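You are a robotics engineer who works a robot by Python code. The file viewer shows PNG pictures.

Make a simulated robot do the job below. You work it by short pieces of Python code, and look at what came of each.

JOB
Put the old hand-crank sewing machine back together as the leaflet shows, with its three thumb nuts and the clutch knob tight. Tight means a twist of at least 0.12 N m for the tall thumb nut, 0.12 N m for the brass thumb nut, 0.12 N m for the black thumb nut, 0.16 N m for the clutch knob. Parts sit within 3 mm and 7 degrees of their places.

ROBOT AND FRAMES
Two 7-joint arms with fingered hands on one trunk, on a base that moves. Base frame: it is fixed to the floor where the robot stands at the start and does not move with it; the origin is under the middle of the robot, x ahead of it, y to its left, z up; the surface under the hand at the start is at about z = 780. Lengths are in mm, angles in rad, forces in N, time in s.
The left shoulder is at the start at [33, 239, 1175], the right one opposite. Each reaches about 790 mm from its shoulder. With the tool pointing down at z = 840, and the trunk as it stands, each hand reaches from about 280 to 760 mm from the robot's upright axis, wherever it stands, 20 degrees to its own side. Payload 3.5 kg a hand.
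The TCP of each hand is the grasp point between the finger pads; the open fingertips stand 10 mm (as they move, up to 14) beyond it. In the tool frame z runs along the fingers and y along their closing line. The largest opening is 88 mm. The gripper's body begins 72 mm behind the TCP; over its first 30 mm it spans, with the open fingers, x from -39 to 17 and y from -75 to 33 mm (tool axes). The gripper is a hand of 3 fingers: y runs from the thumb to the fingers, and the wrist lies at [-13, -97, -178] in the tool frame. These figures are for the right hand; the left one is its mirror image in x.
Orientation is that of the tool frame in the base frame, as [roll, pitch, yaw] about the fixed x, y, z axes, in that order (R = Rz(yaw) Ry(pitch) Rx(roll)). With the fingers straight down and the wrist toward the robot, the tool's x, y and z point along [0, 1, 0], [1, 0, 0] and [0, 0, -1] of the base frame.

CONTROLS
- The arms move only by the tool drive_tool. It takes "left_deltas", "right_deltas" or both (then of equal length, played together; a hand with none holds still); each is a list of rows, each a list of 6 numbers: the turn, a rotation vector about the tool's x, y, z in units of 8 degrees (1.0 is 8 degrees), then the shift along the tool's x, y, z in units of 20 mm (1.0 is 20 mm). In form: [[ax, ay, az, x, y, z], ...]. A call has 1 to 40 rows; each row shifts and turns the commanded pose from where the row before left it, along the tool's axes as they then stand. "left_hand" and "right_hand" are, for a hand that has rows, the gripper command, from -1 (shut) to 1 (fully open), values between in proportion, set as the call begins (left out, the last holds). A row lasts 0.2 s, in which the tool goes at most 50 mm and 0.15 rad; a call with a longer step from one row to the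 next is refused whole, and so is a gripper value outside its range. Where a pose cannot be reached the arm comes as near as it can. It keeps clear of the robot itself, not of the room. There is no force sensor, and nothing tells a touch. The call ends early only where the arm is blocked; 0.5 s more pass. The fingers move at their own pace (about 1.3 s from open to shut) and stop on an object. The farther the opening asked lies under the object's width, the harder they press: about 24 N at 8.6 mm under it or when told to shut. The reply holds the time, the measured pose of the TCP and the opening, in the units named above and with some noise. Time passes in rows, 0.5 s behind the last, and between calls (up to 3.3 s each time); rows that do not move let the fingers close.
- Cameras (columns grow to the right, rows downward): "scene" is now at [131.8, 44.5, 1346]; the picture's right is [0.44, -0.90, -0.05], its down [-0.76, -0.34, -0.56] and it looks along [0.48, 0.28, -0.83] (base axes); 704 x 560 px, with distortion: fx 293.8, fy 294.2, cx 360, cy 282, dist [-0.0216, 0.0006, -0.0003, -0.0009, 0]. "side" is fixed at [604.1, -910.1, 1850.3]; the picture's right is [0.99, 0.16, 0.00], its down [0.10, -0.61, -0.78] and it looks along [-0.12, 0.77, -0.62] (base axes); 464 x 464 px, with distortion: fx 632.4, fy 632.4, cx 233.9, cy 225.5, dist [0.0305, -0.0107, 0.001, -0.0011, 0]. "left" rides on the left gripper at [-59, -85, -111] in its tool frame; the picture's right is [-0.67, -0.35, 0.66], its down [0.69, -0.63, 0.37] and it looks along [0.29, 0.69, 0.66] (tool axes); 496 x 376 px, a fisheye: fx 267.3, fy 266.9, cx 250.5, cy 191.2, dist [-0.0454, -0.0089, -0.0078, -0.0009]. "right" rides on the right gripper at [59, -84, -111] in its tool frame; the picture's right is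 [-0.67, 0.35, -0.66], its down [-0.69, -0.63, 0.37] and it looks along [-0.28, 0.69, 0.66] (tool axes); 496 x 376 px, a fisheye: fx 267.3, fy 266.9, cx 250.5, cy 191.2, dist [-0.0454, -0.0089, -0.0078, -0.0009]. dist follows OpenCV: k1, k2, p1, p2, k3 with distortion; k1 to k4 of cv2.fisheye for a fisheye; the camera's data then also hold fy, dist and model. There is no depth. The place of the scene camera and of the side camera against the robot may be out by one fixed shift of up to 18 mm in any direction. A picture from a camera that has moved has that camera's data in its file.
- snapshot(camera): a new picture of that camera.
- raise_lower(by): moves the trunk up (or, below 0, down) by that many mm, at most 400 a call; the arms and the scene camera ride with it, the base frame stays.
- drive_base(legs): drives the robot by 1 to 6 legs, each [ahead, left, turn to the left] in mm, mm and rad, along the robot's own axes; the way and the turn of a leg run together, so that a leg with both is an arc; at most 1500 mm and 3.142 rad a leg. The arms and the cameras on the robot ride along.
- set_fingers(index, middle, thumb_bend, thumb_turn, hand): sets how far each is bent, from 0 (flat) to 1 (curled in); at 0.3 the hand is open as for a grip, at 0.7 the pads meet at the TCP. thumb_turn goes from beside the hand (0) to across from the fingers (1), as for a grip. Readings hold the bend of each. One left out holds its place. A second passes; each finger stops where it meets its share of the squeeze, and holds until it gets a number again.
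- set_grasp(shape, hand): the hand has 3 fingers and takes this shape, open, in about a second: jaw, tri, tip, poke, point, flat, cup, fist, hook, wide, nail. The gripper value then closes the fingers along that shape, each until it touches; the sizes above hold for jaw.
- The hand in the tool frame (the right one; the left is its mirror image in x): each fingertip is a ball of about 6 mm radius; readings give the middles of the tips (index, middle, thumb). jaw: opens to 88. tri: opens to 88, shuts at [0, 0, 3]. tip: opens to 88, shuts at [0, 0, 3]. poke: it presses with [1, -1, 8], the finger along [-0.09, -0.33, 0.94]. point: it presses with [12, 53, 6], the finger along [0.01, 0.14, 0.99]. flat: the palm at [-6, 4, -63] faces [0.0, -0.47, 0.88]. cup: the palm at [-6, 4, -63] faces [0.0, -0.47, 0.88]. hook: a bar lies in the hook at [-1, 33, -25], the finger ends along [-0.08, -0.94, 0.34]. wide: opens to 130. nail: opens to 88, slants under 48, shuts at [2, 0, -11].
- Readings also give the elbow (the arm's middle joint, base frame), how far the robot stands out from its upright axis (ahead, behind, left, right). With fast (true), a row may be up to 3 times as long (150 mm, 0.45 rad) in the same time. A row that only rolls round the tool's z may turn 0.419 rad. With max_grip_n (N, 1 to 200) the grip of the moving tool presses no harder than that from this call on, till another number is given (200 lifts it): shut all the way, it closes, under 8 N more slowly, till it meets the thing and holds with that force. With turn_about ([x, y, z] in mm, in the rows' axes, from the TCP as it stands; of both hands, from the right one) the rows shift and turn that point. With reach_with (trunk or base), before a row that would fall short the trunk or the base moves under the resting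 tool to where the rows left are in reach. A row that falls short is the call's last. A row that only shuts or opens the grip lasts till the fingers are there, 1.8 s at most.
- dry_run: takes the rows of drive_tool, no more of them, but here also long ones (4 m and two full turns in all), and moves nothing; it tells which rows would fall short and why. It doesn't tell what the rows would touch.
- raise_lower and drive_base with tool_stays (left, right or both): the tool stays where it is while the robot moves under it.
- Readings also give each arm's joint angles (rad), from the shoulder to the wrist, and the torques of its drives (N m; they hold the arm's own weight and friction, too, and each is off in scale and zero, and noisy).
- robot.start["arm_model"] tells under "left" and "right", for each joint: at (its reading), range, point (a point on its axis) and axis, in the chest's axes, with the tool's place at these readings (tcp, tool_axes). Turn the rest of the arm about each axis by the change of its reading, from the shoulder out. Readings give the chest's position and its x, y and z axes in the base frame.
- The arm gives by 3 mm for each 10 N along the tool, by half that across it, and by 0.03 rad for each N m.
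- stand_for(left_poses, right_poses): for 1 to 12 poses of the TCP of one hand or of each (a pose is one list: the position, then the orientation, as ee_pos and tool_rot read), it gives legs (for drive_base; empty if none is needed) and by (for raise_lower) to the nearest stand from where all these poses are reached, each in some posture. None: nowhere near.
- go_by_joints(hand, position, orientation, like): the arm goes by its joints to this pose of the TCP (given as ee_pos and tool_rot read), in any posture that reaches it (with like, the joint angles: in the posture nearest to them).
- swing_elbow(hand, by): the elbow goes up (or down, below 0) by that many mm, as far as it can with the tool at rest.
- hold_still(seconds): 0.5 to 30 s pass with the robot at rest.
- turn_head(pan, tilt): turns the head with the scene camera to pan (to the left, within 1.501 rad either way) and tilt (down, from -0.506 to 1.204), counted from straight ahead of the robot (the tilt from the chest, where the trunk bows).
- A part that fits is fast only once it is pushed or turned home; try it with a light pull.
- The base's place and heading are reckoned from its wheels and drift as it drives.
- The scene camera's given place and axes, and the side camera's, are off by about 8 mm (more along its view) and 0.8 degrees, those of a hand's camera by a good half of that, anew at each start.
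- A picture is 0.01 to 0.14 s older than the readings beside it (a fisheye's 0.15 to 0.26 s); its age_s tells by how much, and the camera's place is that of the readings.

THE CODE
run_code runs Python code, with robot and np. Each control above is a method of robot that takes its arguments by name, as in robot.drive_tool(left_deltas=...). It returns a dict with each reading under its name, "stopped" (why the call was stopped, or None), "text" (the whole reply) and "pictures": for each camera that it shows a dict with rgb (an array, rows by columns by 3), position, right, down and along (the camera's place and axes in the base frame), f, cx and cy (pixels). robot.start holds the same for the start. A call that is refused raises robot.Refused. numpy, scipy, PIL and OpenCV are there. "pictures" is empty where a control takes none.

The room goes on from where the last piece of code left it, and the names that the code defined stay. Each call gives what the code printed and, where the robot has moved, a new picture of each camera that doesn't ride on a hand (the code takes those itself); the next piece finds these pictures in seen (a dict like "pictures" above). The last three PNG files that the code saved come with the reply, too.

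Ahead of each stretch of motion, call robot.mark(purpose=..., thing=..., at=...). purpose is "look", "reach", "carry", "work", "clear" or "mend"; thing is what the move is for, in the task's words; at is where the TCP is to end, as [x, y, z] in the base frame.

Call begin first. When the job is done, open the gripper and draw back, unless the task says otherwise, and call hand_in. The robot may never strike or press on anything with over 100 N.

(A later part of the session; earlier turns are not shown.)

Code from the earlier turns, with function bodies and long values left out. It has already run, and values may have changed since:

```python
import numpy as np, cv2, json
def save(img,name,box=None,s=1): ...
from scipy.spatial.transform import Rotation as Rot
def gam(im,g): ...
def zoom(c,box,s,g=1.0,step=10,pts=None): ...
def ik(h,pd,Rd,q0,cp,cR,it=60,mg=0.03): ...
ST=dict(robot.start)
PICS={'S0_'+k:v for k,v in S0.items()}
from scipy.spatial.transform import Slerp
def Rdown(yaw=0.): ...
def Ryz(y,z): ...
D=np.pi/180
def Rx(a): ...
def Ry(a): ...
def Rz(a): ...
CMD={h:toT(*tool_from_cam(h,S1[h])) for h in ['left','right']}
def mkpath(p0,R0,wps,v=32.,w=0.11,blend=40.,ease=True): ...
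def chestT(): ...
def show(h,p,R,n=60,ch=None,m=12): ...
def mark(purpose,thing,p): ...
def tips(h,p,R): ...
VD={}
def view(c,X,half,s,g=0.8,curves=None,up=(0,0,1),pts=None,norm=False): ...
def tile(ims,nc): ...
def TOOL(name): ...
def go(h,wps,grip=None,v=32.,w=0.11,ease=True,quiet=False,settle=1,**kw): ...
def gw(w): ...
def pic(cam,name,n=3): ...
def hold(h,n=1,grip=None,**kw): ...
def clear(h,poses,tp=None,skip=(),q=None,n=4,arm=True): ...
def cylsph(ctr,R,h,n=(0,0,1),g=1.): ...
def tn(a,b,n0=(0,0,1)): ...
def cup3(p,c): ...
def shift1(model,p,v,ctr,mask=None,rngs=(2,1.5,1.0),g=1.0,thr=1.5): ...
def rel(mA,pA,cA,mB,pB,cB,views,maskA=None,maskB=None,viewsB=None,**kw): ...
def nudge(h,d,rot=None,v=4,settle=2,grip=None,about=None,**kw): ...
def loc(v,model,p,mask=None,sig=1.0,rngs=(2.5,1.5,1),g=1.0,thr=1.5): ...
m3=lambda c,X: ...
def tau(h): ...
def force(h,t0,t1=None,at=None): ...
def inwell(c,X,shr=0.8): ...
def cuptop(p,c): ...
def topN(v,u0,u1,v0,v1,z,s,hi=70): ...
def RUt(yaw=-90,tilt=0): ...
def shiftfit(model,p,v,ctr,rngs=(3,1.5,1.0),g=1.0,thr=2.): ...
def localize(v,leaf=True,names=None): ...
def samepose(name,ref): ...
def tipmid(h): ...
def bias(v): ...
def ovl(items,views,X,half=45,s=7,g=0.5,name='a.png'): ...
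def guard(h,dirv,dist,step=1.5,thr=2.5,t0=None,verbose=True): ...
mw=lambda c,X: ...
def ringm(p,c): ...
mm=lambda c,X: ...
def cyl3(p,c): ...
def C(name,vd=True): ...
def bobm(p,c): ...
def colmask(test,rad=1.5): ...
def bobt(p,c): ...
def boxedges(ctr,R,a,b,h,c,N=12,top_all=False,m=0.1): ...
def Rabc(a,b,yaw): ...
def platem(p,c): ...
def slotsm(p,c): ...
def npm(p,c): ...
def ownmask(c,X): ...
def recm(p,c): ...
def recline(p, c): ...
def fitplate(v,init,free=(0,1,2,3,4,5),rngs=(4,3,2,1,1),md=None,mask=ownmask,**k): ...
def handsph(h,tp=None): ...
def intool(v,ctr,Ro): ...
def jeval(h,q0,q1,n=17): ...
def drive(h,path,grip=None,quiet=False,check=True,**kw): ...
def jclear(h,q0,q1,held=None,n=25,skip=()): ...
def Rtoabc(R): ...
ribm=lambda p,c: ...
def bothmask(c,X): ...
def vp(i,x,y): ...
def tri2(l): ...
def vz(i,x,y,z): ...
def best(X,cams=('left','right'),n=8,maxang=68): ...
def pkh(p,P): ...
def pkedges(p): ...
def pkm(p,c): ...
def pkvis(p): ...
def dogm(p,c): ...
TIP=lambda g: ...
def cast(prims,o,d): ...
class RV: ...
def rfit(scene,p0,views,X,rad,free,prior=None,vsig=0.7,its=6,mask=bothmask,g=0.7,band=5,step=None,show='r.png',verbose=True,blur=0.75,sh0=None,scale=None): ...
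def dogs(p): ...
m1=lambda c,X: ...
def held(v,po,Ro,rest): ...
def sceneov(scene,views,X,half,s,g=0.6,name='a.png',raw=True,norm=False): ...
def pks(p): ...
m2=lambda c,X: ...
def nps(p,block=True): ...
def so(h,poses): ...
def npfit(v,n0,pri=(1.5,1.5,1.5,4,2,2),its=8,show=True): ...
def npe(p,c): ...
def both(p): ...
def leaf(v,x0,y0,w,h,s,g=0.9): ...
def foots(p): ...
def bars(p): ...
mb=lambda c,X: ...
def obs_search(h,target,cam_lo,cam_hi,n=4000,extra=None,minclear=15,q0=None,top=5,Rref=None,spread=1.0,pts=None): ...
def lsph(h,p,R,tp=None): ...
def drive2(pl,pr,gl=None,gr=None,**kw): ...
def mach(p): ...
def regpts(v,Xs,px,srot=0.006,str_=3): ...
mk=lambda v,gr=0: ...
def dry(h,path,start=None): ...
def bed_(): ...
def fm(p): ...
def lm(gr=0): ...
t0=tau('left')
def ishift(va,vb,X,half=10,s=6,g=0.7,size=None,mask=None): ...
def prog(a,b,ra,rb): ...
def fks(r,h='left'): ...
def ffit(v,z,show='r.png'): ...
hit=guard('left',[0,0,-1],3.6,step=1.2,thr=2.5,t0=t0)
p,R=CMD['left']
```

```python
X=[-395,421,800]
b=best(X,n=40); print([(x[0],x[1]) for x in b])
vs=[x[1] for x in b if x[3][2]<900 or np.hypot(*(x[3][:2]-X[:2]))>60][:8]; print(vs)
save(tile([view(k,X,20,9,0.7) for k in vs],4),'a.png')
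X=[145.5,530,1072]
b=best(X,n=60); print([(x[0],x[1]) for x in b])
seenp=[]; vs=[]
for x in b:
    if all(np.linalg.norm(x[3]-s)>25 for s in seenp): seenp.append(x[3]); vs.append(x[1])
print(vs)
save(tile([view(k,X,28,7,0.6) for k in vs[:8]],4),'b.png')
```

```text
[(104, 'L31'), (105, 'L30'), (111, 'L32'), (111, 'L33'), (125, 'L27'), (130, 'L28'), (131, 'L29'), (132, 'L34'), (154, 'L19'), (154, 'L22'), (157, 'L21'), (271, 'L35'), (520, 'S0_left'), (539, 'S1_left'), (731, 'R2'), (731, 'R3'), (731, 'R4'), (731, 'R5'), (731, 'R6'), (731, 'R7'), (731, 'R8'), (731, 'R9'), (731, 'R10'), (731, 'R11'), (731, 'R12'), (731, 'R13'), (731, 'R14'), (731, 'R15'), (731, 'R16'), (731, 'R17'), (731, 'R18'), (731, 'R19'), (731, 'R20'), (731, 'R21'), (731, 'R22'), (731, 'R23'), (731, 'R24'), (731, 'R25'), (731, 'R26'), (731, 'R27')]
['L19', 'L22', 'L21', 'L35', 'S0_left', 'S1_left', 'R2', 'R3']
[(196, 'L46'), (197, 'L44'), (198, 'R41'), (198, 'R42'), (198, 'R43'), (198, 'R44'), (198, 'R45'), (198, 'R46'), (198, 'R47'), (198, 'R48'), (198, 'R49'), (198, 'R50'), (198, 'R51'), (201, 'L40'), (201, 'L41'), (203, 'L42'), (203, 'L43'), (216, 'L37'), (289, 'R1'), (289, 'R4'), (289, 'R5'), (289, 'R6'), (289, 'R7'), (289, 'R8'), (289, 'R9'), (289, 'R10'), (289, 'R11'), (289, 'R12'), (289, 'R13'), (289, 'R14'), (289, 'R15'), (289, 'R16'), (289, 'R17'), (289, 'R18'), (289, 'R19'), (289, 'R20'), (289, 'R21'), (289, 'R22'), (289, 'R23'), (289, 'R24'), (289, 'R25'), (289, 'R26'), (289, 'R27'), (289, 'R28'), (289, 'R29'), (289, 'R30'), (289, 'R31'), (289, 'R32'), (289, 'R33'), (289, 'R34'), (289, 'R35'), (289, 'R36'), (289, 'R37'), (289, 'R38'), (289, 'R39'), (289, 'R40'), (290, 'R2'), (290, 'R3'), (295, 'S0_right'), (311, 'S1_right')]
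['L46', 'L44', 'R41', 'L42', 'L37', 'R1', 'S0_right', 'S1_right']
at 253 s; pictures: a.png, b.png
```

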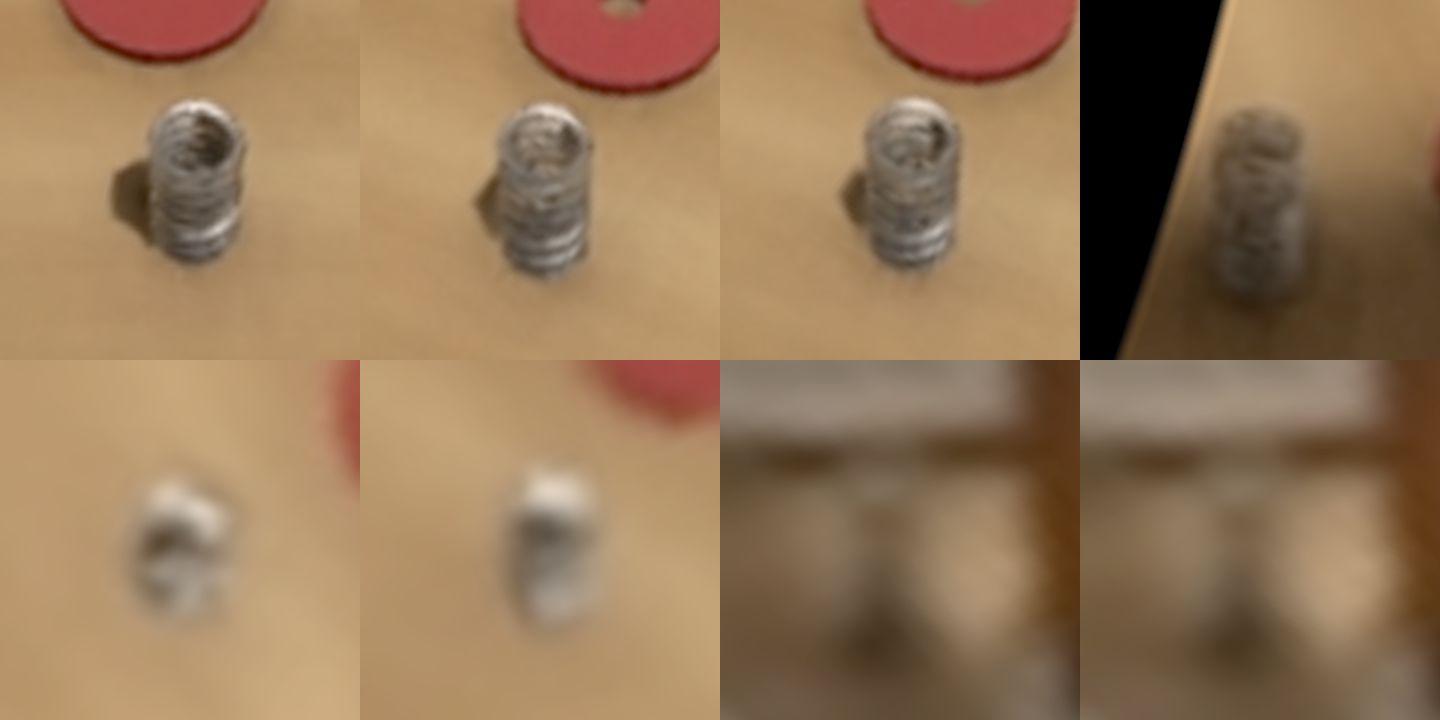

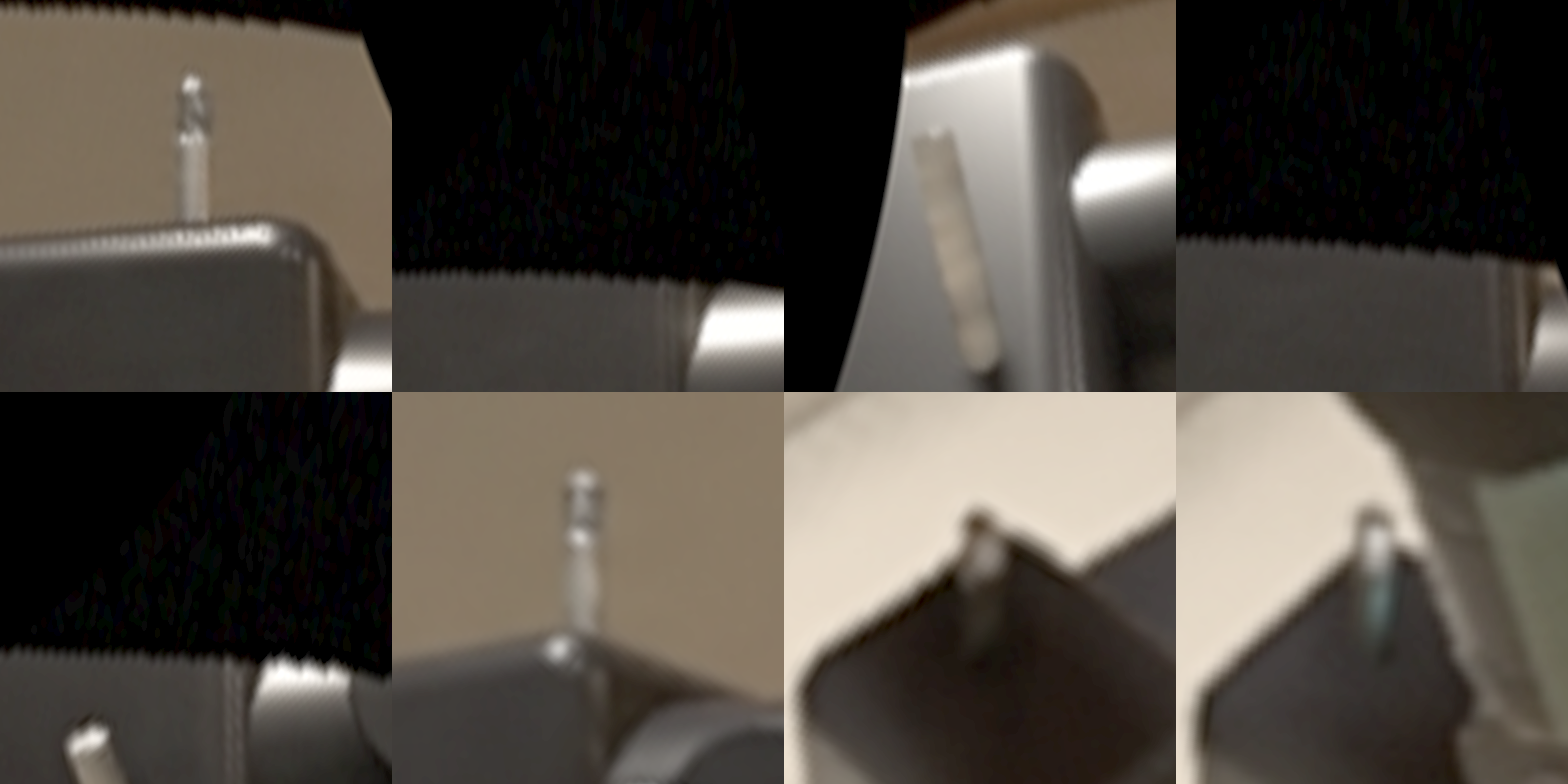

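```python
def tube(p,nm='t'):
    R=Rabc(p[3],p[4],0); return [('c',np.array(p[:3])+R[:,2]*p[6]/2,R,(p[5],p[6]/2,p[7]),nm)]
sp=rfit(tube,[-394.8,420,789,0,0,4.8,21,3.5],['L31','L28','L19','L22','L35'],[-395,420.5,799],17,[0,1,2,5,6,7],prior=[2,2,.5,1,1,1,3,1],vsig=.7,blur=0.6,its=8,band=4,show='a.png')
tn=rfit(tube,[-312,386,788.7,0,0,8.7,13,3],['L35','L65','L67','S0_left','S1_left'],[-312,386,796],18,[0,1,2,5,6,7],prior=[2,2,.5,1,1,1,3,1],vsig=[.7,1,1,1.5,1.5],blur=0.6,its=8,band=4,show='b.png')
def yawrange(h,p,Rf,ch,q0s,step=10):
    out=[]
    for q0,y0 in q0s:
        q,ok,_=ik(h,p,Rf(y0),q0,*ch)
        if not ok: continue
        lim=[]
        for sg in(1,-1):
            qq=q.copy(); y=y0
            while abs(y-y0)<400:
                q2,ok,_=ik(h,p,Rf(y+sg*step),qq,*ch)
                if not ok or np.abs(q2-qq).max()>0.8: break
                qq=q2; y+=sg*step
            lim.append((y,qq.round(1).tolist()))
        out.append((q.round(2).tolist(),lim))
    return out
cp,cR=chestT()
for dz in (0,100,200):
    print('dz',dz)
    for o in yawrange('left',np.array([145,530,1090.]),lambda y:Rdown(y*D),(cp+[0,0,dz],cR),[(np.array([1.6,.4,-1.7,1.8,1.1,-1.7,2.6]),-20),(np.array([1.4,.5,-1.5,1.2,-.85,1.6,-.4]),-90)]): print('  ',o)
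print(ST['text'][-700:])
```

```text
rfit [-393.65  420.09  788.62    0.      0.      4.84   20.84    3.57] 
  sd [0.33 0.33 0.35 0.05 0.28 0.04] last step 0.65 sig [np.float64(17.1), np.float64(18.4), np.float64(16.6), np.float64(9.6), np.float64(5.4)] sh [[-0.6, 0.1, 0.4], [-0.3, 0.3, -0.2], [1.1, -0.6, -0.1], [0.4, 0.1, 0.1], [-0.8, 0.1, 0.6]]
rfit [-310.72  383.61  788.46    0.      0.      8.05   14.64    3.23] 
  sd [0.47 0.45 0.36 0.05 0.19 0.07] last step 0.48 sig [np.float64(4.8), np.float64(8.8), np.float64(8.8), np.float64(5.2), np.float64(2.8)] sh [[-0.1, 0.9, -0.1], [0.1, -1.3, 1.5], [-0.5, 0.0, -1.3], [0.6, 0.4, 0.5], [0.2, -0.2, 1.5]]
dz 0
   ([1.95, 0.68, -1.45, 1.71, 1.69, -1.38, 1.61], [(70, [2.3, 0.1, -2.0, 1.0, 2.8, -2.1, 3.0]), (-150, [1.8, 0.1, -0.6, 0.4, 2.8, -2.8, -0.5])])
   ([2.21, 0.62, -2.03, 1.35, -0.48, 0.92, 1.86], [(-40, [2.6, 0.4, -2.5, 1.7, -0.2, 0.3, 2.9]), (-150, [2.0, 0.1, -2.0, 0.4, -1.0, 2.3, 0.3])])
dz 100
   ([1.81, 0.61, -1.58, 1.74, 1.42, -1.26, 1.72], [(70, [2.2, 0.0, -2.1, 1.0, 2.6, -1.8, 3.0]), (-150, [1.7, 0.1, -1.1, 0.5, 2.8, -2.3, -1.1])])
   ([2.05, 0.56, -2.06, 1.38, -0.43, 0.7, 1.82], [(-40, [2.5, 0.3, -2.5, 1.7, 0.1, -0.0, 2.8]), (-150, [1.9, 0.1, -2.0, 0.5, -0.9, 2.0, 0.4])])
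dz 200
   ([1.66, 0.51, -1.7, 1.65, 1.16, -1.13, 1.81], [(80, [2.0, -0.2, -2.4, 0.8, 2.8, -1.7, 3.0]), (-140, [1.5, 0.1, -1.3, 0.5, 2.7, -1.9, -1.2])])
   ([1.85, 0.46, -2.08, 1.29, -0.41, 0.57, 1.75], [(80, [2.0, -0.2, -2.4, 0.8, 2.8, -1.7, 3.0]), (-140, [1.7, 0.1, -2.0, 0.5, -0.8, 1.7, 0.6])])
ot: [2.528, 0.217, 2.202]
right_width: 11.6
right_shape: jaw
right_bend: [0.64, 0.64, 0.64, 1.0]
right_fingertips: [[4.9, 11.8, 4.2], [-8.6, 12.0, 2.9], [0.1, -13.6, 2.9]]
right_joint angles: [1.464, 0.902, -1.93, 2.037, 0.155, -1.459, 2.342]
right_joint torques: [10.01, 2.73, 5.39, 0.57, -0.35, -0.29, -0.03]
right_elbow: [493.5, -335.1, 1163.6]
left joints allow a turn about the tool's z of: [2.618, -4.363]
trunk travel left (down, up): [-250.0, 205.0]
robot x, y, heading: [56.1, -87.4, 0.354]
stands out: [646.0, 244.0, 362.0, 463.0]
chest position: [62.6, -84.7, 1173.3]
chest axes: [[0.9306, 0.3474, -0.1155], [-0.3497, 0.9368, 0.0004], [0.1083, 0.04, 0.9933]]
head pan, tilt: [0.201, 0.874]
at 253 s; pictures: a.png, b.png
```

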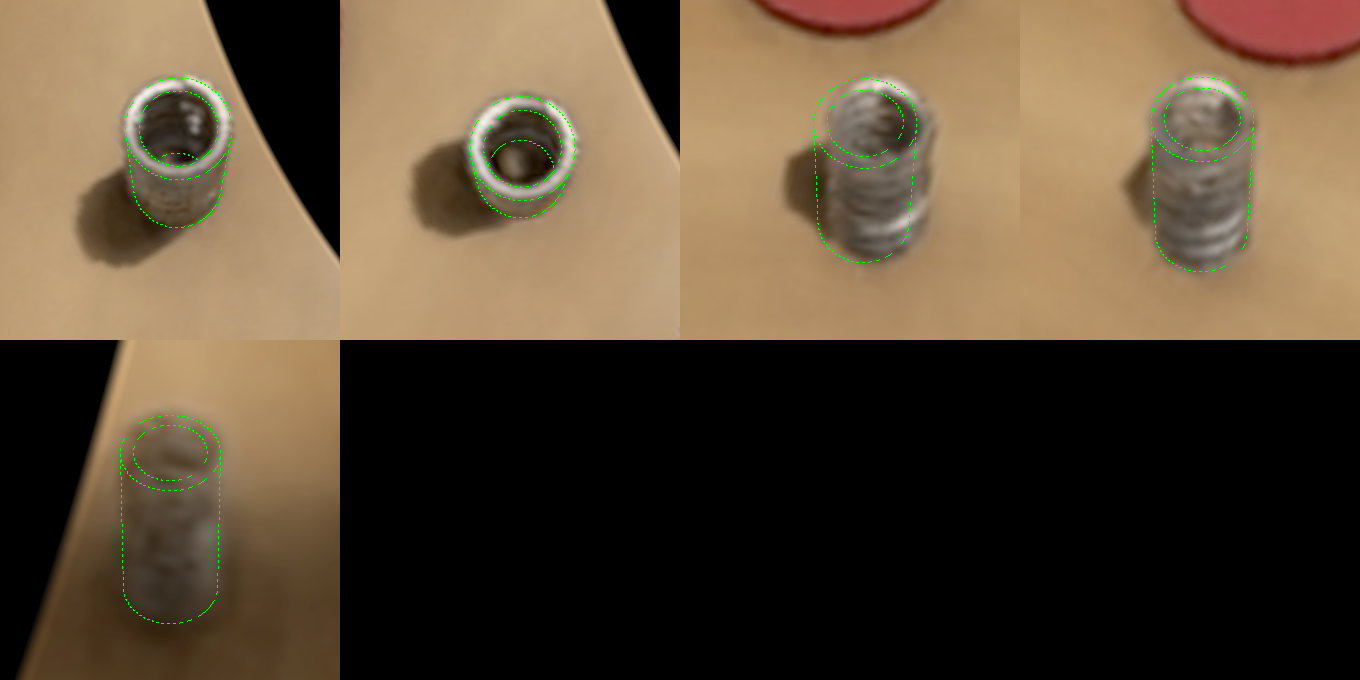

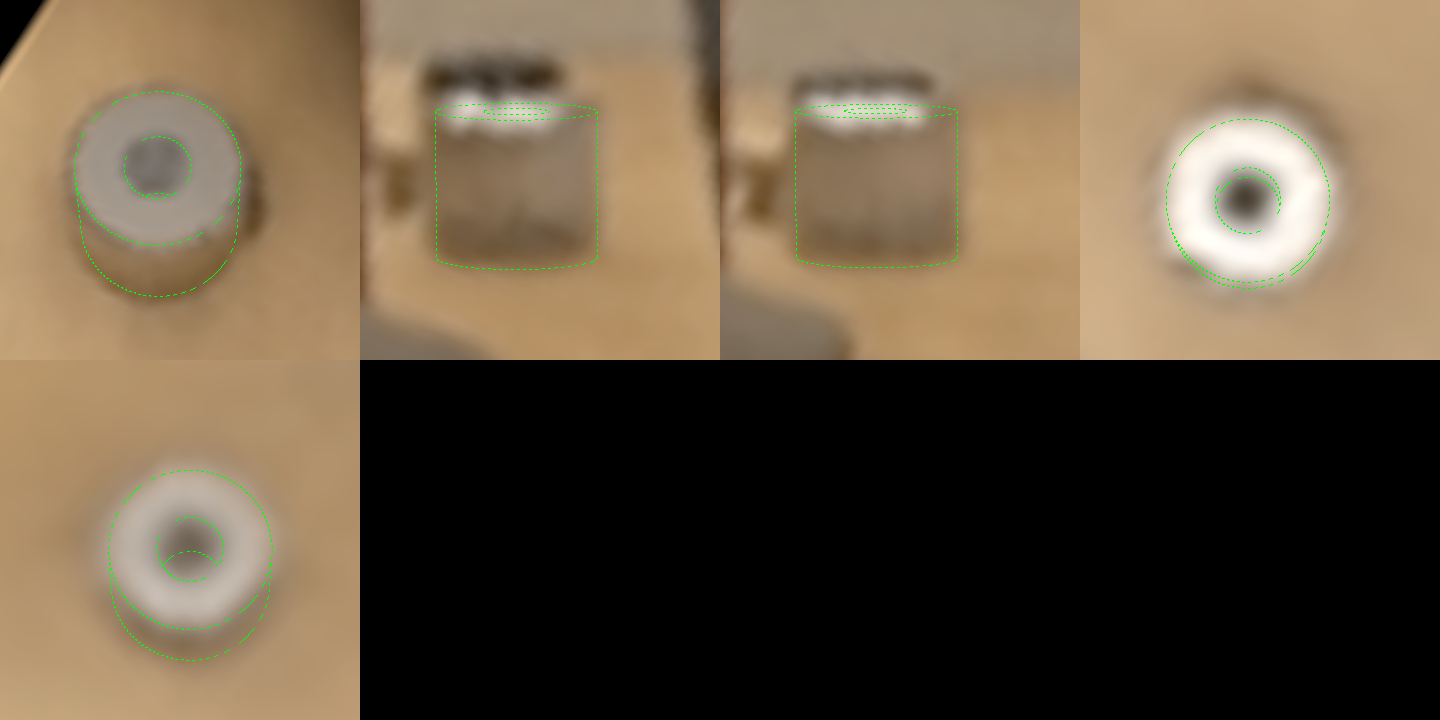

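```python
def Rfront(phi): return Ryz(Ry(phi*D)@np.array([0,0,1.]),np.array([0,1.,0]))
pT=np.array([196.6,458,1025.])
for phi in (0,90,180): show('left',pT,Rfront(phi),m=3)
for o in yawrange('left',pT,Rfront,(cp,cR),[(np.array([1.6,.4,-1.7,1.8,1.1,-1.7,1.]),90),(np.array([1.0,.4,-1.3,2.,-1,-1,0]),90),(np.array([1.0,.4,-1.3,2.,1,1,0]),90)]): print('  ',o)
TRI=lambda g:[[-6.8,g/2,3.2],[6.9,g/2,3.2],[0,-g/2,2.3]]
ex=np.vstack([lsph('left',np.array([145,530,z]),Rdown(y*D),TRI(34)) for y in range(-130,61,20) for z in(1085,1120)]+[lsph('left',pT+[0,dv,0],Rfront(f),TRI(40)) for f in range(0,201,25) for dv in(-20,20)])
ex=ex[(ex[:,0]>170)]
Rr0=Rz(80*D)@Rx(40*D)@Rdown(0)
oo=obs_search('right',[145,530,1085],[300,400,1060],[370,480,1150],n=5000,extra=ex,minclear=15,pts=[[196.5,460,1025],[145,530,1115]],Rref=Rr0,spread=1.3,top=8)
```

```text
left [ 196.6  458.  1025. ]
   [ 0.98  0.1  -1.49  1.61 -0.62 -2.18  2.31] mg 0.51 elb [-99. 304. 973.]
   [ 0.96  0.1  -1.47  1.61  1.    2.15 -2.34] mg 0.50 elb [-100.  300.  968.]
   [ 0.6   0.01 -1.16  1.6  -1.29 -1.58  2.01] mg 0.41 elb [-95. 216. 906.]
left [ 196.6  458.  1025. ]
   [ 0.44  0.07 -0.88  2.11 -0.19 -0.96 -0.7 ] mg 0.40 elb [-126.  182.  889.]
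   [ 0.88  0.35 -1.2   2.13 -0.17 -1.3   0.02] mg 0.39 elb [-179.  300.  970.]
   [ 1.03  0.4  -1.32  2.13  2.22  1.41  2.57] mg 0.38 elb [-182.  330. 1007.]
left [ 196.6  458.  1025. ]
   [ 1.65  0.17 -1.43  1.87  1.49 -2.36 -0.3 ] mg 0.51 elb [ -57.  381. 1160.]
   [ 2.26  0.11 -1.87  1.86 -2.54  1.6   1.93] mg 0.32 elb [   5.  330. 1318.]
   [ 0.93 -0.14 -0.96  1.85  0.81 -2.65 -0.95] mg 0.21 elb [-35. 281. 971.]
   ([1.77, 0.37, -1.91, 2.13, 0.29, -1.86, 1.18], [(270, [2.2, -0.4, -2.1, 1.3, 2.5, -2.6, -1.0]), (-50, [0.6, -0.3, -1.0, 1.3, -1.1, -2.1, 3.0])])
   ([0.74, 0.29, -1.09, 2.12, -0.2, -1.19, -0.18], [(220, [0.8, -0.4, -0.9, 1.6, 0.4, -2.8, -1.5]), (-50, [0.5, -0.4, -0.9, 1.3, -1.3, -1.9, 2.9])])
   ([1.95, 0.28, -2.05, 2.12, 2.31, 1.94, -2.97], [(110, [2.2, 0.2, -2.1, 2.1, 2.7, 1.7, -3.0]), (-90, [0.8, -0.4, -1.1, 1.3, 0.6, 2.8, -1.6])])
cost 5.77 tcp [ 228.  583. 1034.] rot [ -5. -12.  56.] cam [ 320.  472. 1079.] px [283.  83.] clear 20 [ 1.44  1.21 -1.36  1.69 -0.87  0.53  1.76]
cost 5.92 tcp [ 230.  578. 1050.] rot [ 6. -4. 51.] cam [ 318.  457. 1065.] px [245.  99.] clear 17 [ 1.    1.16 -0.84  1.79 -1.13  0.47  1.91]
cost 5.95 tcp [ 254.  578. 1050.] rot [ -9. -14.  50.] cam [ 329.  459. 1105.] px [261.  73.] clear 24 [ 1.82  1.29 -1.81  1.77 -0.61  0.37  1.78]
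cost 6.01 tcp [ 228.  578. 1054.] rot [-16.   1.  57.] cam [ 323.  479. 1118.] px [226. 105.] clear 23 [ 1.51  1.18 -1.41  1.57 -0.69  0.75  1.78]
cost 6.17 tcp [ 264.  573. 1070.] rot [ -7. -14.  47.] cam [ 334.  448. 1118.] px [235.  80.] clear 32 [ 1.89  1.35 -1.87  1.85 -0.56  0.29  1.8 ]
cost 6.33 tcp [ 229.  563. 1082.] rot [-3.  3. 55.] cam [ 327.  452. 1116.] px [203. 145.] clear 16 [ 1.22  1.25 -1.02  1.75 -0.83  0.6   1.85]
cost 6.38 tcp [ 241.  564. 1058.] rot [-27.   6.  56.] cam [ 335.  479. 1141.] px [222. 116.] clear 16 [ 1.68  1.19 -1.63  1.51 -0.53  0.88  1.77]
cost 6.43 tcp [ 261.  555. 1074.] rot [-16.  -1.  48.] cam [ 338.  444. 1141.] px [216. 111.] clear 21 [ 1.79  1.36 -1.75  1.78 -0.52  0.52  1.86]
at 253 s; pictures: none, as the robot has not moved
```

```python
pR,RR=oo[2][1]+[4,-4,4],oo[2][2]
p,R=CMD['right']; sl=Slerp([0,1],Rot.from_matrix([R,RR])); Rs=lambda t: sl(t).as_matrix()
pr=mkpath(p,R,[([250,470,900],Rs(0.05)),([290,425,940],Rs(0.2)),([300,440,1060],Rs(0.7)),([285,520,1085],Rs(0.95)),(pR,RR)],v=26,w=0.1); print(len(pr))
clear('right',pr,n=5); print(dry('right',pr))
p,R=CMD['left']; Rk=Rdown(25*D); pq=np.array([-393.8,420.1,807.5])
for tm in (20,30,38):
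    pl=mkpath(p,R,[([50,490,905],Rz(-22*D)@RUt(-90,tm)),([-80,445,915],Rz(35*D)@RUt(-90,tm*0.6)),([-280,415,920],Rdown(-5*D)),(pq+[8,0,60],Rk),(pq+[0,0,22],Rk,12)],v=36,w=0.13); print(len(pl))
    clear('left',pl+[(pq,Rk)],TIP(28),n=5); print(dry('left',pl))
```

```text
19
clear: [('arm', (16.2, 'thumb', 16)), ('bed', (24.2, 'thumb', 0)), ('head', (28.8, 'index', 0)), ('tenboss', (39.6, 'palm', 1)), ('wood', (44.7, 'thumb', 0))] | IK fail [6, 7, 8, 9, 10] q end [ 2.03  1.26 -2.1   1.79 -0.08  0.34  1.35] mg 0.03
right hand would fall short: row 8, 9 (row 8: joint 3, 4 at its end (1 is at the shoulder); short by 17.0 mm and 0.052 rad; another posture of the arm reaches the last pose; with reach_with the robot looks for a place from which the rows are in reach)
34
clear: [('pspring', (1.7, 'index', 34)), ('tray', (10.0, 'index', 34)), ('table', (15.0, 'index', 34)), ('bed', (30.3, 'thumb', 0)), ('leaflet', (30.4, 'camera', 0))] | IK fail [] q end [ 1.54  1.6  -2.39  1.9   0.27 -0.62  2.39] mg 0.03
every row is in reach
33
clear: [('pspring', (1.7, 'index', 33)), ('tray', (10.0, 'index', 33)), ('table', (15.0, 'index', 33)), ('bed', (30.4, 'thumb', 0)), ('leaflet', (30.8, 'camera', 0))] | IK fail [] q end [ 1.54  1.6  -2.39  1.9   0.27 -0.62  2.39] mg 0.03
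every row is in reach
33
clear: [('pspring', (1.7, 'index', 33)), ('tray', (10.0, 'index', 33)), ('table', (15.0, 'index', 33)), ('bed', (30.4, 'thumb', 0)), ('leaflet', (30.9, 'camera', 0))] | IK fail [] q end [ 1.54  1.6  -2.39  1.9   0.27 -0.62  2.39] mg 0.03
every row is in reach
at 253 s; pictures: scene, side
```

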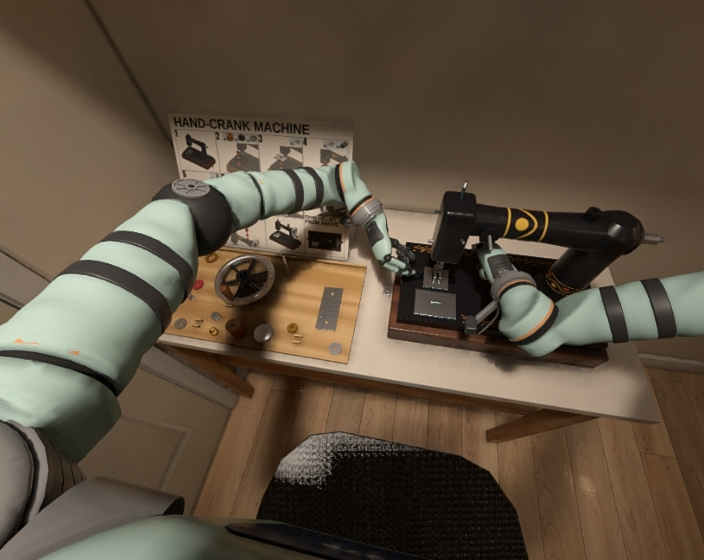

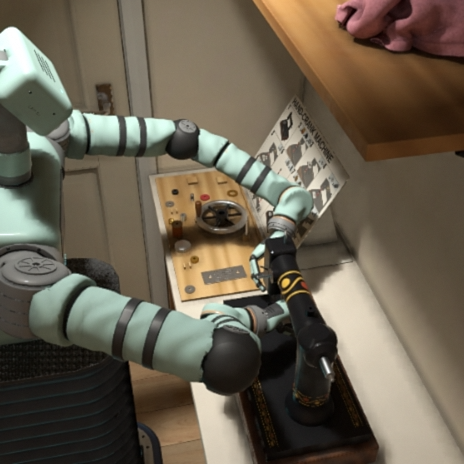

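```python
p,R=CMD['right']
pr=mkpath(p,R,[([252,490,900],Rs(0.15)),([275,460,935],Rs(0.55)),([290,465,1040],Rs(0.95)),([282,515,1092],Rs(1)),(pR+[8,-12,22],RR),(pR,RR)],v=24,w=0.1); print(len(pr))
clear('right',pr,n=5); print(dry('right',pr))
p,R=CMD['left']; tm=30; Rk=Rdown(35*D)
pl=mkpath(p,R,[([50,490,905],Rz(-22*D)@RUt(-90,tm)),([-80,445,915],Rz(35*D)@RUt(-90,tm*0.6)),([-280,415,920],Rdown(5*D)),(pq+[8,0,60],Rk),(pq+[0,0,22],Rk,12)],v=36,w=0.135); print(len(pl))
clear('left',pl+[(pq,Rk)],TIP(28),n=5); print(dry('left',pl))
```

```text
20
clear: [('arm', (12.6, 'middle', 10)), ('bed', (24.3, 'thumb', 0)), ('head', (29.2, 'index', 0)), ('tenboss', (39.9, 'palm', 1)), ('wood', (44.8, 'thumb', 0))] | IK fail [] q end [ 1.83  1.31 -1.82  1.79 -0.61  0.38  1.78] mg 0.17
every row is in reach
34
clear: [('pspring', (1.6, 'index', 34)), ('tray', (10.0, 'index', 34)), ('table', (15.0, 'index', 34)), ('bed', (30.4, 'thumb', 0)), ('leaflet', (30.8, 'camera', 0))] | IK fail [] q end [ 1.59  1.55 -2.45  1.92  0.44 -0.76  2.51] mg 0.03
every row is in reach
at 253 s; pictures: scene, side
```

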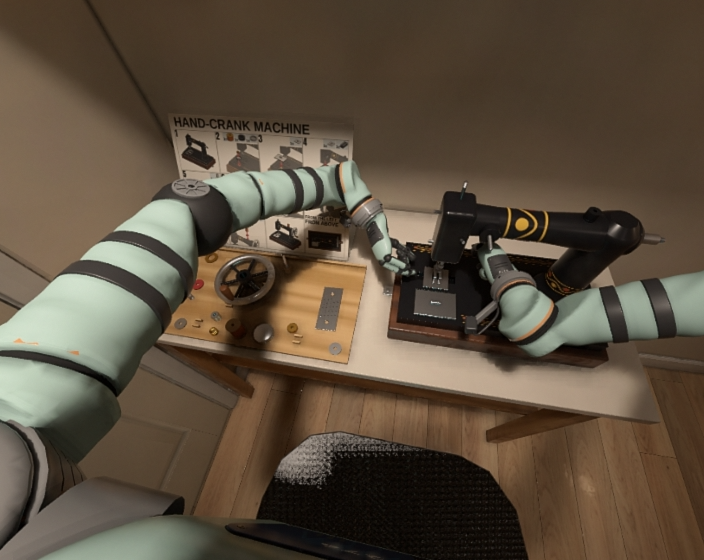

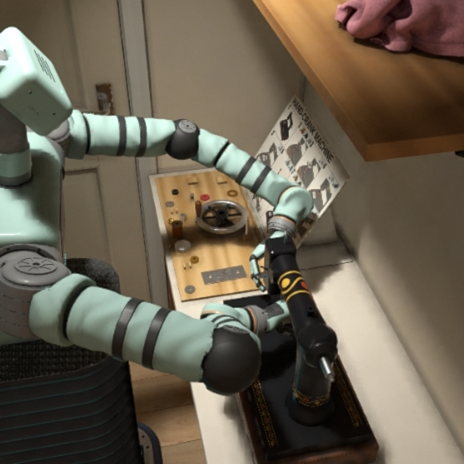

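```python
p,R=CMD['right']
pr=mkpath(p,R,[([252,488,900],Rs(0.15)),([275,452,935],Rs(0.6)),([288,453,1045],Rs(0.98)),([282,510,1095],Rs(1)),(pR+[8,-12,22],RR),(pR,RR)],v=16,w=0.07); print(len(pr))
clear('right',pr,n=3)
mark('reach','presser spring',pq)
drive2(pl+[pl[-1]]*2,pr,gl=gw(15),max_grip_n=2)
pic('left','L78'); pic('right','R52'); T_=tips('left',*TOOL('L78')); print(ST['left_fingertips'],T_,T_[[0,2]].mean(0))
s2=rfit(tube,sp,['L78'],[-394,420.5,799],18,[0,1,2],prior=[1.5,1.5,0.8,1,1,1,3,1],vsig=0,blur=0.6,its=8,band=4,scale=14)
save(tile([C('L78')['rgb'],gam(C('R52')['rgb'],0.7)],2),'a.png',s=1.6)
```

```text
30
clear: [('arm', (21.4, 'palm', 1)), ('bed', (24.1, 'thumb', 0)), ('head', (28.6, 'index', 0))] | IK fail [] q end [ 1.85  1.3  -1.85  1.79 -0.57  0.37  1.75] mg 0.15
left t 261.2 pos [-393.82  421.09  829.3 ] err [-0.02  0.99 -0.2 ] rot err deg [-0.22  0.06  0.19] w 18.8 q [1.47, 1.677, -2.187, 1.986, 0.609, -0.819, 2.26] elb [-423.  172. 1238.] chest z 1173.4
right t 261.2 pos [ 257.75  574.51 1053.3 ] err [-0.47  0.07 -0.9 ] rot err deg [-0.22  0.27  0.02] w 11.6 q [1.888, 1.306, -1.904, 1.785, -0.452, 0.372, 1.648] elb [ 543.  278. 1291.] chest z 1173.4
[[0.0, 13.6, 4.1], [6.6, -3.2, -39.7], [0.5, -15.0, 2.5]] [[-403.98  431.17  824.8 ]
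 [-399.75  413.8   868.67]
 [-387.91  407.52  826.51]] [-395.94  419.34  825.65]
rfit [-393.83  421.45  788.48    0.      0.      4.84   20.84    3.57] 
  sd [0.32 0.15 0.46] last step 0.03 sig [np.float64(7.2)] sh
at 261 s; pictures: scene, side, r.png, a.png
```

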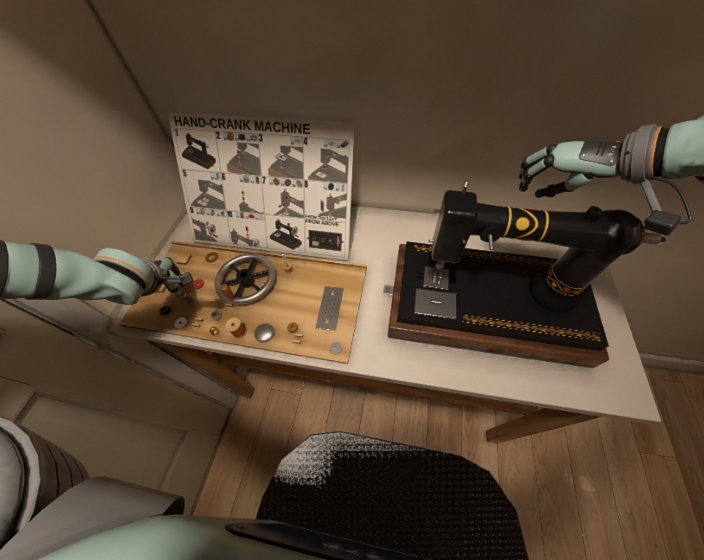

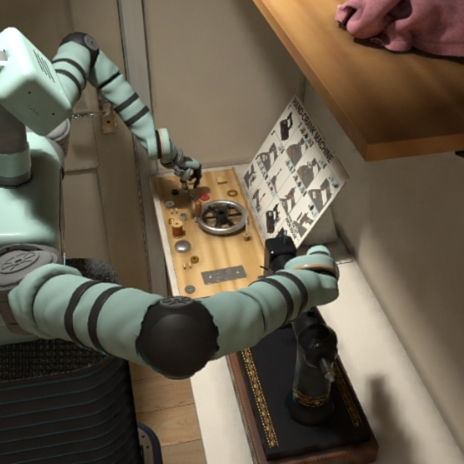

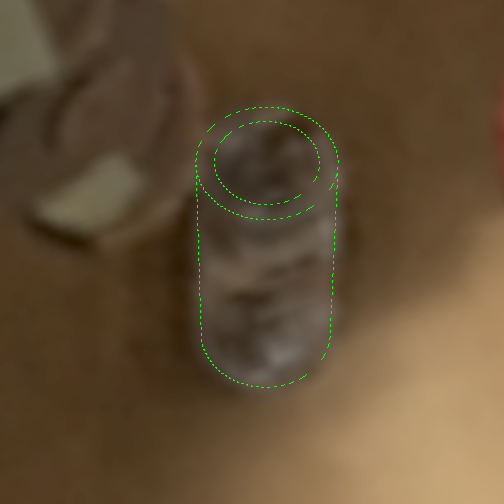

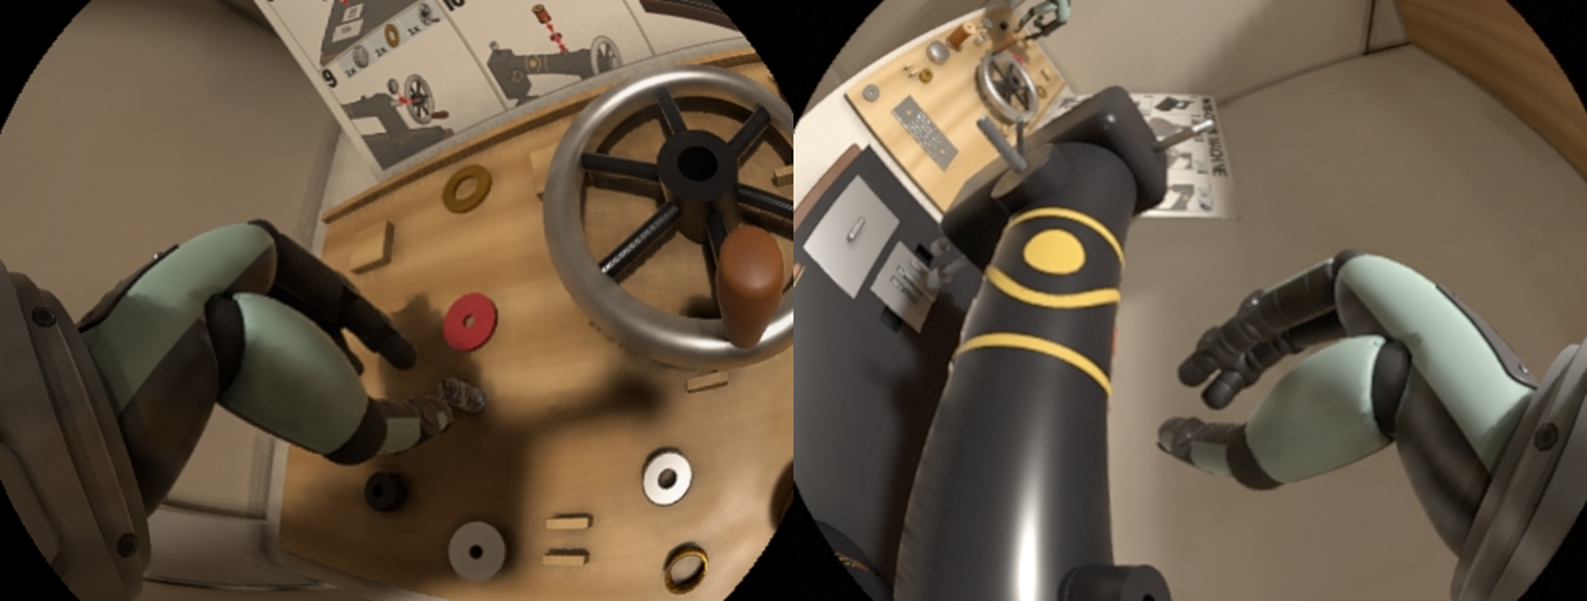

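```python
localize('L78',leaf=True,names=['felt','wash','disc2','bnut'])
print(VD['L78'],bias('L78'))
s2=rfit(tube,sp,['L78'],[-394,420.5,799],18,[0,1,2],prior=[1.5,1.5,0.4,1,1,1,3,1],vsig=0,blur=0.6,its=8,band=4,show=None)
T_=tips('left',*TOOL('L78')); m=T_[[0,2]].mean(0); print(m,s2[:3]-m)
```

```text
felt {'L78': ([0.7, -0.1], 0.9)}
wash {'L78': ([0.1, 0.1], 0.94)}
disc2 {'L78': ([0.9, 0.5], 0.56)}
bnut {'L78': ([0.8, 0.8], 0.75)}
map shift [-0.13  0.08 -0.15]
left rot deg [-0.04  0.35 -0.13] t [-0.11  0.93 -0.9 ] sd [0.05 0.05 0.03] [0.29 0.24 0.33]
right rot deg [-0.54 -0.21 -0.22] t [-4.49 -7.77  1.62] sd [0.08 0.07 0.05] [0.35 0.41 0.56]
scene rot deg [-0.12  0.13  0.85] t [-12.36  -9.76 -13.18] sd [0.11 0.1  0.09] [0.84 0.9  0.72]
{0: (array([-1.73, -0.51]), np.float64(0.1))} tip res [[0.0, -1.0], [2.3, 2.6], [0.2, -0.7], [-2.2, -1.2]]
  L78 19 med res 0.11 vd [ 0.03  0.02 -0.04] [ 0.36 -0.73  0.83]
[ 0.    0.   -0.    0.36 -0.73  0.83] [-1.99 -0.63  0.33]
rfit [-393.91  420.97  788.59    0.      0.      4.84   20.84    3.57] 
  sd [0.26 0.15 0.31] last step 0.01 sig [np.float64(7.6)] sh 
[-395.59  418.74  826.53] [  1.69   2.23 -37.94]
at 261 s; pictures: none, as the robot has not moved
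```

```python
p,R=CMD['left']; t0=tau('left')
go('left',[(p+[1.5,1.9,-8],None,5),(p+[1.5,1.9,-21.3],None,5)],ease=False,settle=2)
pic('left','L79'); localize('L79',leaf=True,names=['felt','wash','disc2','bnut'])
s3=rfit(tube,s2,['L79'],[-394,420.5,799],18,[0,1,2],prior=[0.7,0.7,0.3,1,1,1,3,1],vsig=0,blur=0.6,its=8,band=4,scale=14,mask=lm(0.5))
T_=tips('left',*TOOL('L79')); m=T_[[0,2]].mean(0); print(m,s3[:3]-m,(s3[:3]-m)@TOOL('L79')[1])
```

```text
left t 262.7 pos [-393.42  422.44  808.7 ] err [-1.12  0.44  0.5 ] rot err deg [-0.09 -0.13  0.08] w 18.8 q [1.398, 1.613, -2.164, 1.939, 0.545, -0.808, 2.342] elb [-417.  190. 1225.] chest z 1173.4
felt {'L79': ([0.8, 0.0], 0.92)}
wash {'L79': ([0.4, -0.0], 0.94)}
disc2 {}
bnut {'L79': ([0.2, 0.3], 0.54)}
map shift [-0.02  0.07 -0.07]
left rot deg [-0.03  0.35 -0.13] t [-0.11  1.01 -0.82] sd [0.05 0.05 0.03] [0.29 0.24 0.32]
right rot deg [-0.55 -0.2  -0.23] t [-4.54 -7.79  1.64] sd [0.08 0.07 0.05] [0.35 0.41 0.56]
scene rot deg [-0.11  0.14  0.85] t [-12.47  -9.73 -13.13] sd [0.11 0.1  0.09] [0.84 0.9  0.71]
{0: (array([-1.77, -0.51]), np.float64(0.1))} tip res [[0.0, -0.9], [2.2, 2.7], [0.2, -0.7], [-2.2, -1.2]]
  L79 13 med res 0.08 vd [ 0.01  0.03 -0.01] [-0.16 -0.35  0.14]
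rfit [-393.81  421.06  788.65    0.      0.      4.84   20.84    3.57] 
  sd [0.23 0.15 0.26] last step 0.02 sig [np.float64(7.5)] sh 
[-393.14  422.36  804.71] [ -0.67  -1.3  -16.06] [ 1.3  -0.61 16.06]
at 263 s; pictures: scene, side, r.png
```

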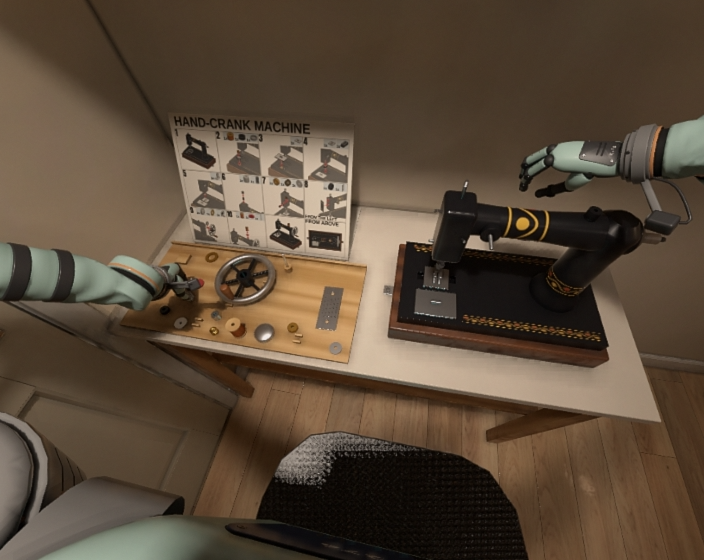

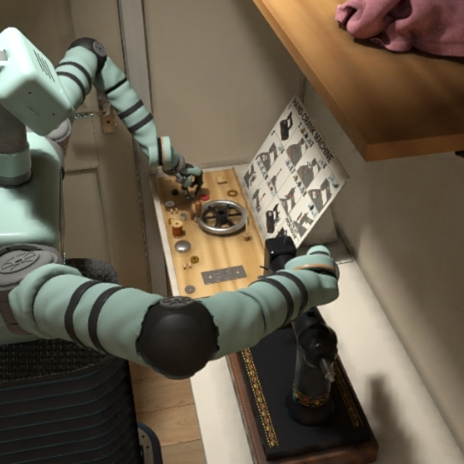

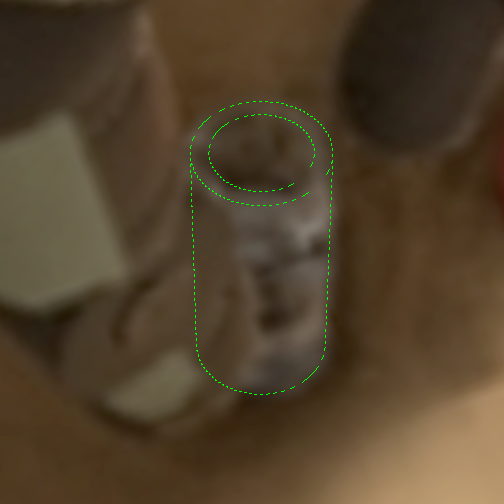

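```python
nudge('left',[-0.45,-0.7,0],v=0.5,settle=1)
pic('left','L80')
import contextlib,io
def quiet(f,*a,**k):
    with contextlib.redirect_stdout(io.StringIO()): return f(*a,**k)
quiet(localize,'L80',leaf=True,names=['felt','wash','disc2','bnut'])
T_=tips('left',*TOOL('L80')); m=T_[[0,2]].mean(0); print(ST['left_fingertips'],m,s3[:3]-m,(s3[:3]-m)@TOOL('L80')[1]); print([bias(v) for v in('L78','L79','L80')])
```

```text
left t 263.8 pos [-395.96  421.36  808.4 ] err [-3.21  0.06  0.2 ] rot err deg [-0.09 -0.13  0.08] w 18.8 q [1.396, 1.616, -2.164, 1.941, 0.541, -0.808, 2.342] elb [-419.  186. 1225.] chest z 1173.4
[[0.0, 13.6, 4.1], [6.6, -3.2, -39.7], [0.5, -15.0, 2.5]] [-393.96  421.09  804.91] [  0.15  -0.04 -16.27] [-0.09 -0.06 16.27]
[array([-2.03, -0.57,  0.33]), array([-1.13,  1.12, -0.17]), array([-1.42,  0.52,  0.01])]
at 264 s; pictures: scene, side
```

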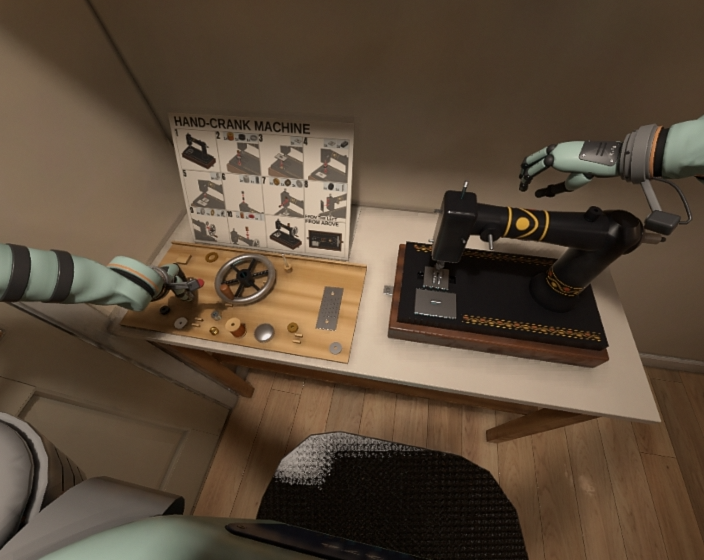

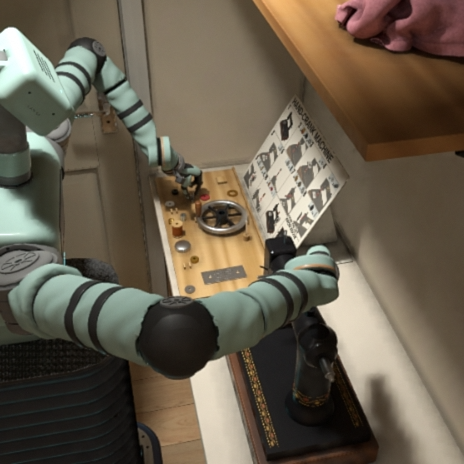

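```python
hold('left',5,grip=-1,max_grip_n=2); print(ST['left_fingertips'])
p,R=CMD['left']; mark('carry','presser spring',[145,530,1095])
go('left',[(p+[0,0,4],None,2),(p+[0,0,22],None,7)],settle=1,ease=False)
pic('left','L81'); T_=tips('left',*TOOL('L81')); m=T_[[0,2]].mean(0); print(ST['left_fingertips'],T_)
s0=sp.copy(); s0[:3]=m-[0,0,16.3]
s4=rfit(tube,s0,['L81'],m-[0,0,6],18,[0,1,2,3,4],prior=[0.7,0.7,0.7,5,5,1,3,1],vsig=0,blur=0.6,its=8,band=4,scale=14,mask=lm(0.5),step=[.35]*3+[1.5]*2+[.3]*3)
```

```text
left t 265.3 pos [-396.12  421.21  808.9 ] err [-3.37 -0.09  0.7 ] rot err deg [-0.09 -0.13  0.08] w 7.0 q [1.398, 1.618, -2.164, 1.941, 0.541, -0.808, 2.34] elb [-419.  186. 1225.] chest z 1173.4
[[-1.2, 10.2, 3.4], [6.0, -3.0, -41.7], [-0.1, -9.3, 2.3]]
left t 266.7 pos [-394.37  420.76  829.5 ] err [-1.62 -0.54 -0.7 ] rot err deg [-0.06  0.03  0.08] w 6.9 q [1.45, 1.676, -2.164, 1.983, 0.613, -0.82, 2.255] elb [-421.  173. 1234.] chest z 1173.4
[[-0.9, 8.9, 2.9], [6.0, -3.0, -41.7], [-0.5, -10.1, 2.3]] [[-400.04  428.9   825.64]
 [-398.92  415.32  870.27]
 [-389.46  413.12  826.29]]
rfit [-394.21  420.94  809.46   -1.58   -0.1     4.84   20.84    3.57] 
  sd [0.34 0.23 0.45 0.83 0.9 ] last step 0.08 sig [np.float64(7.0)] sh
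at 267 s; pictures: scene, side, r.png
```

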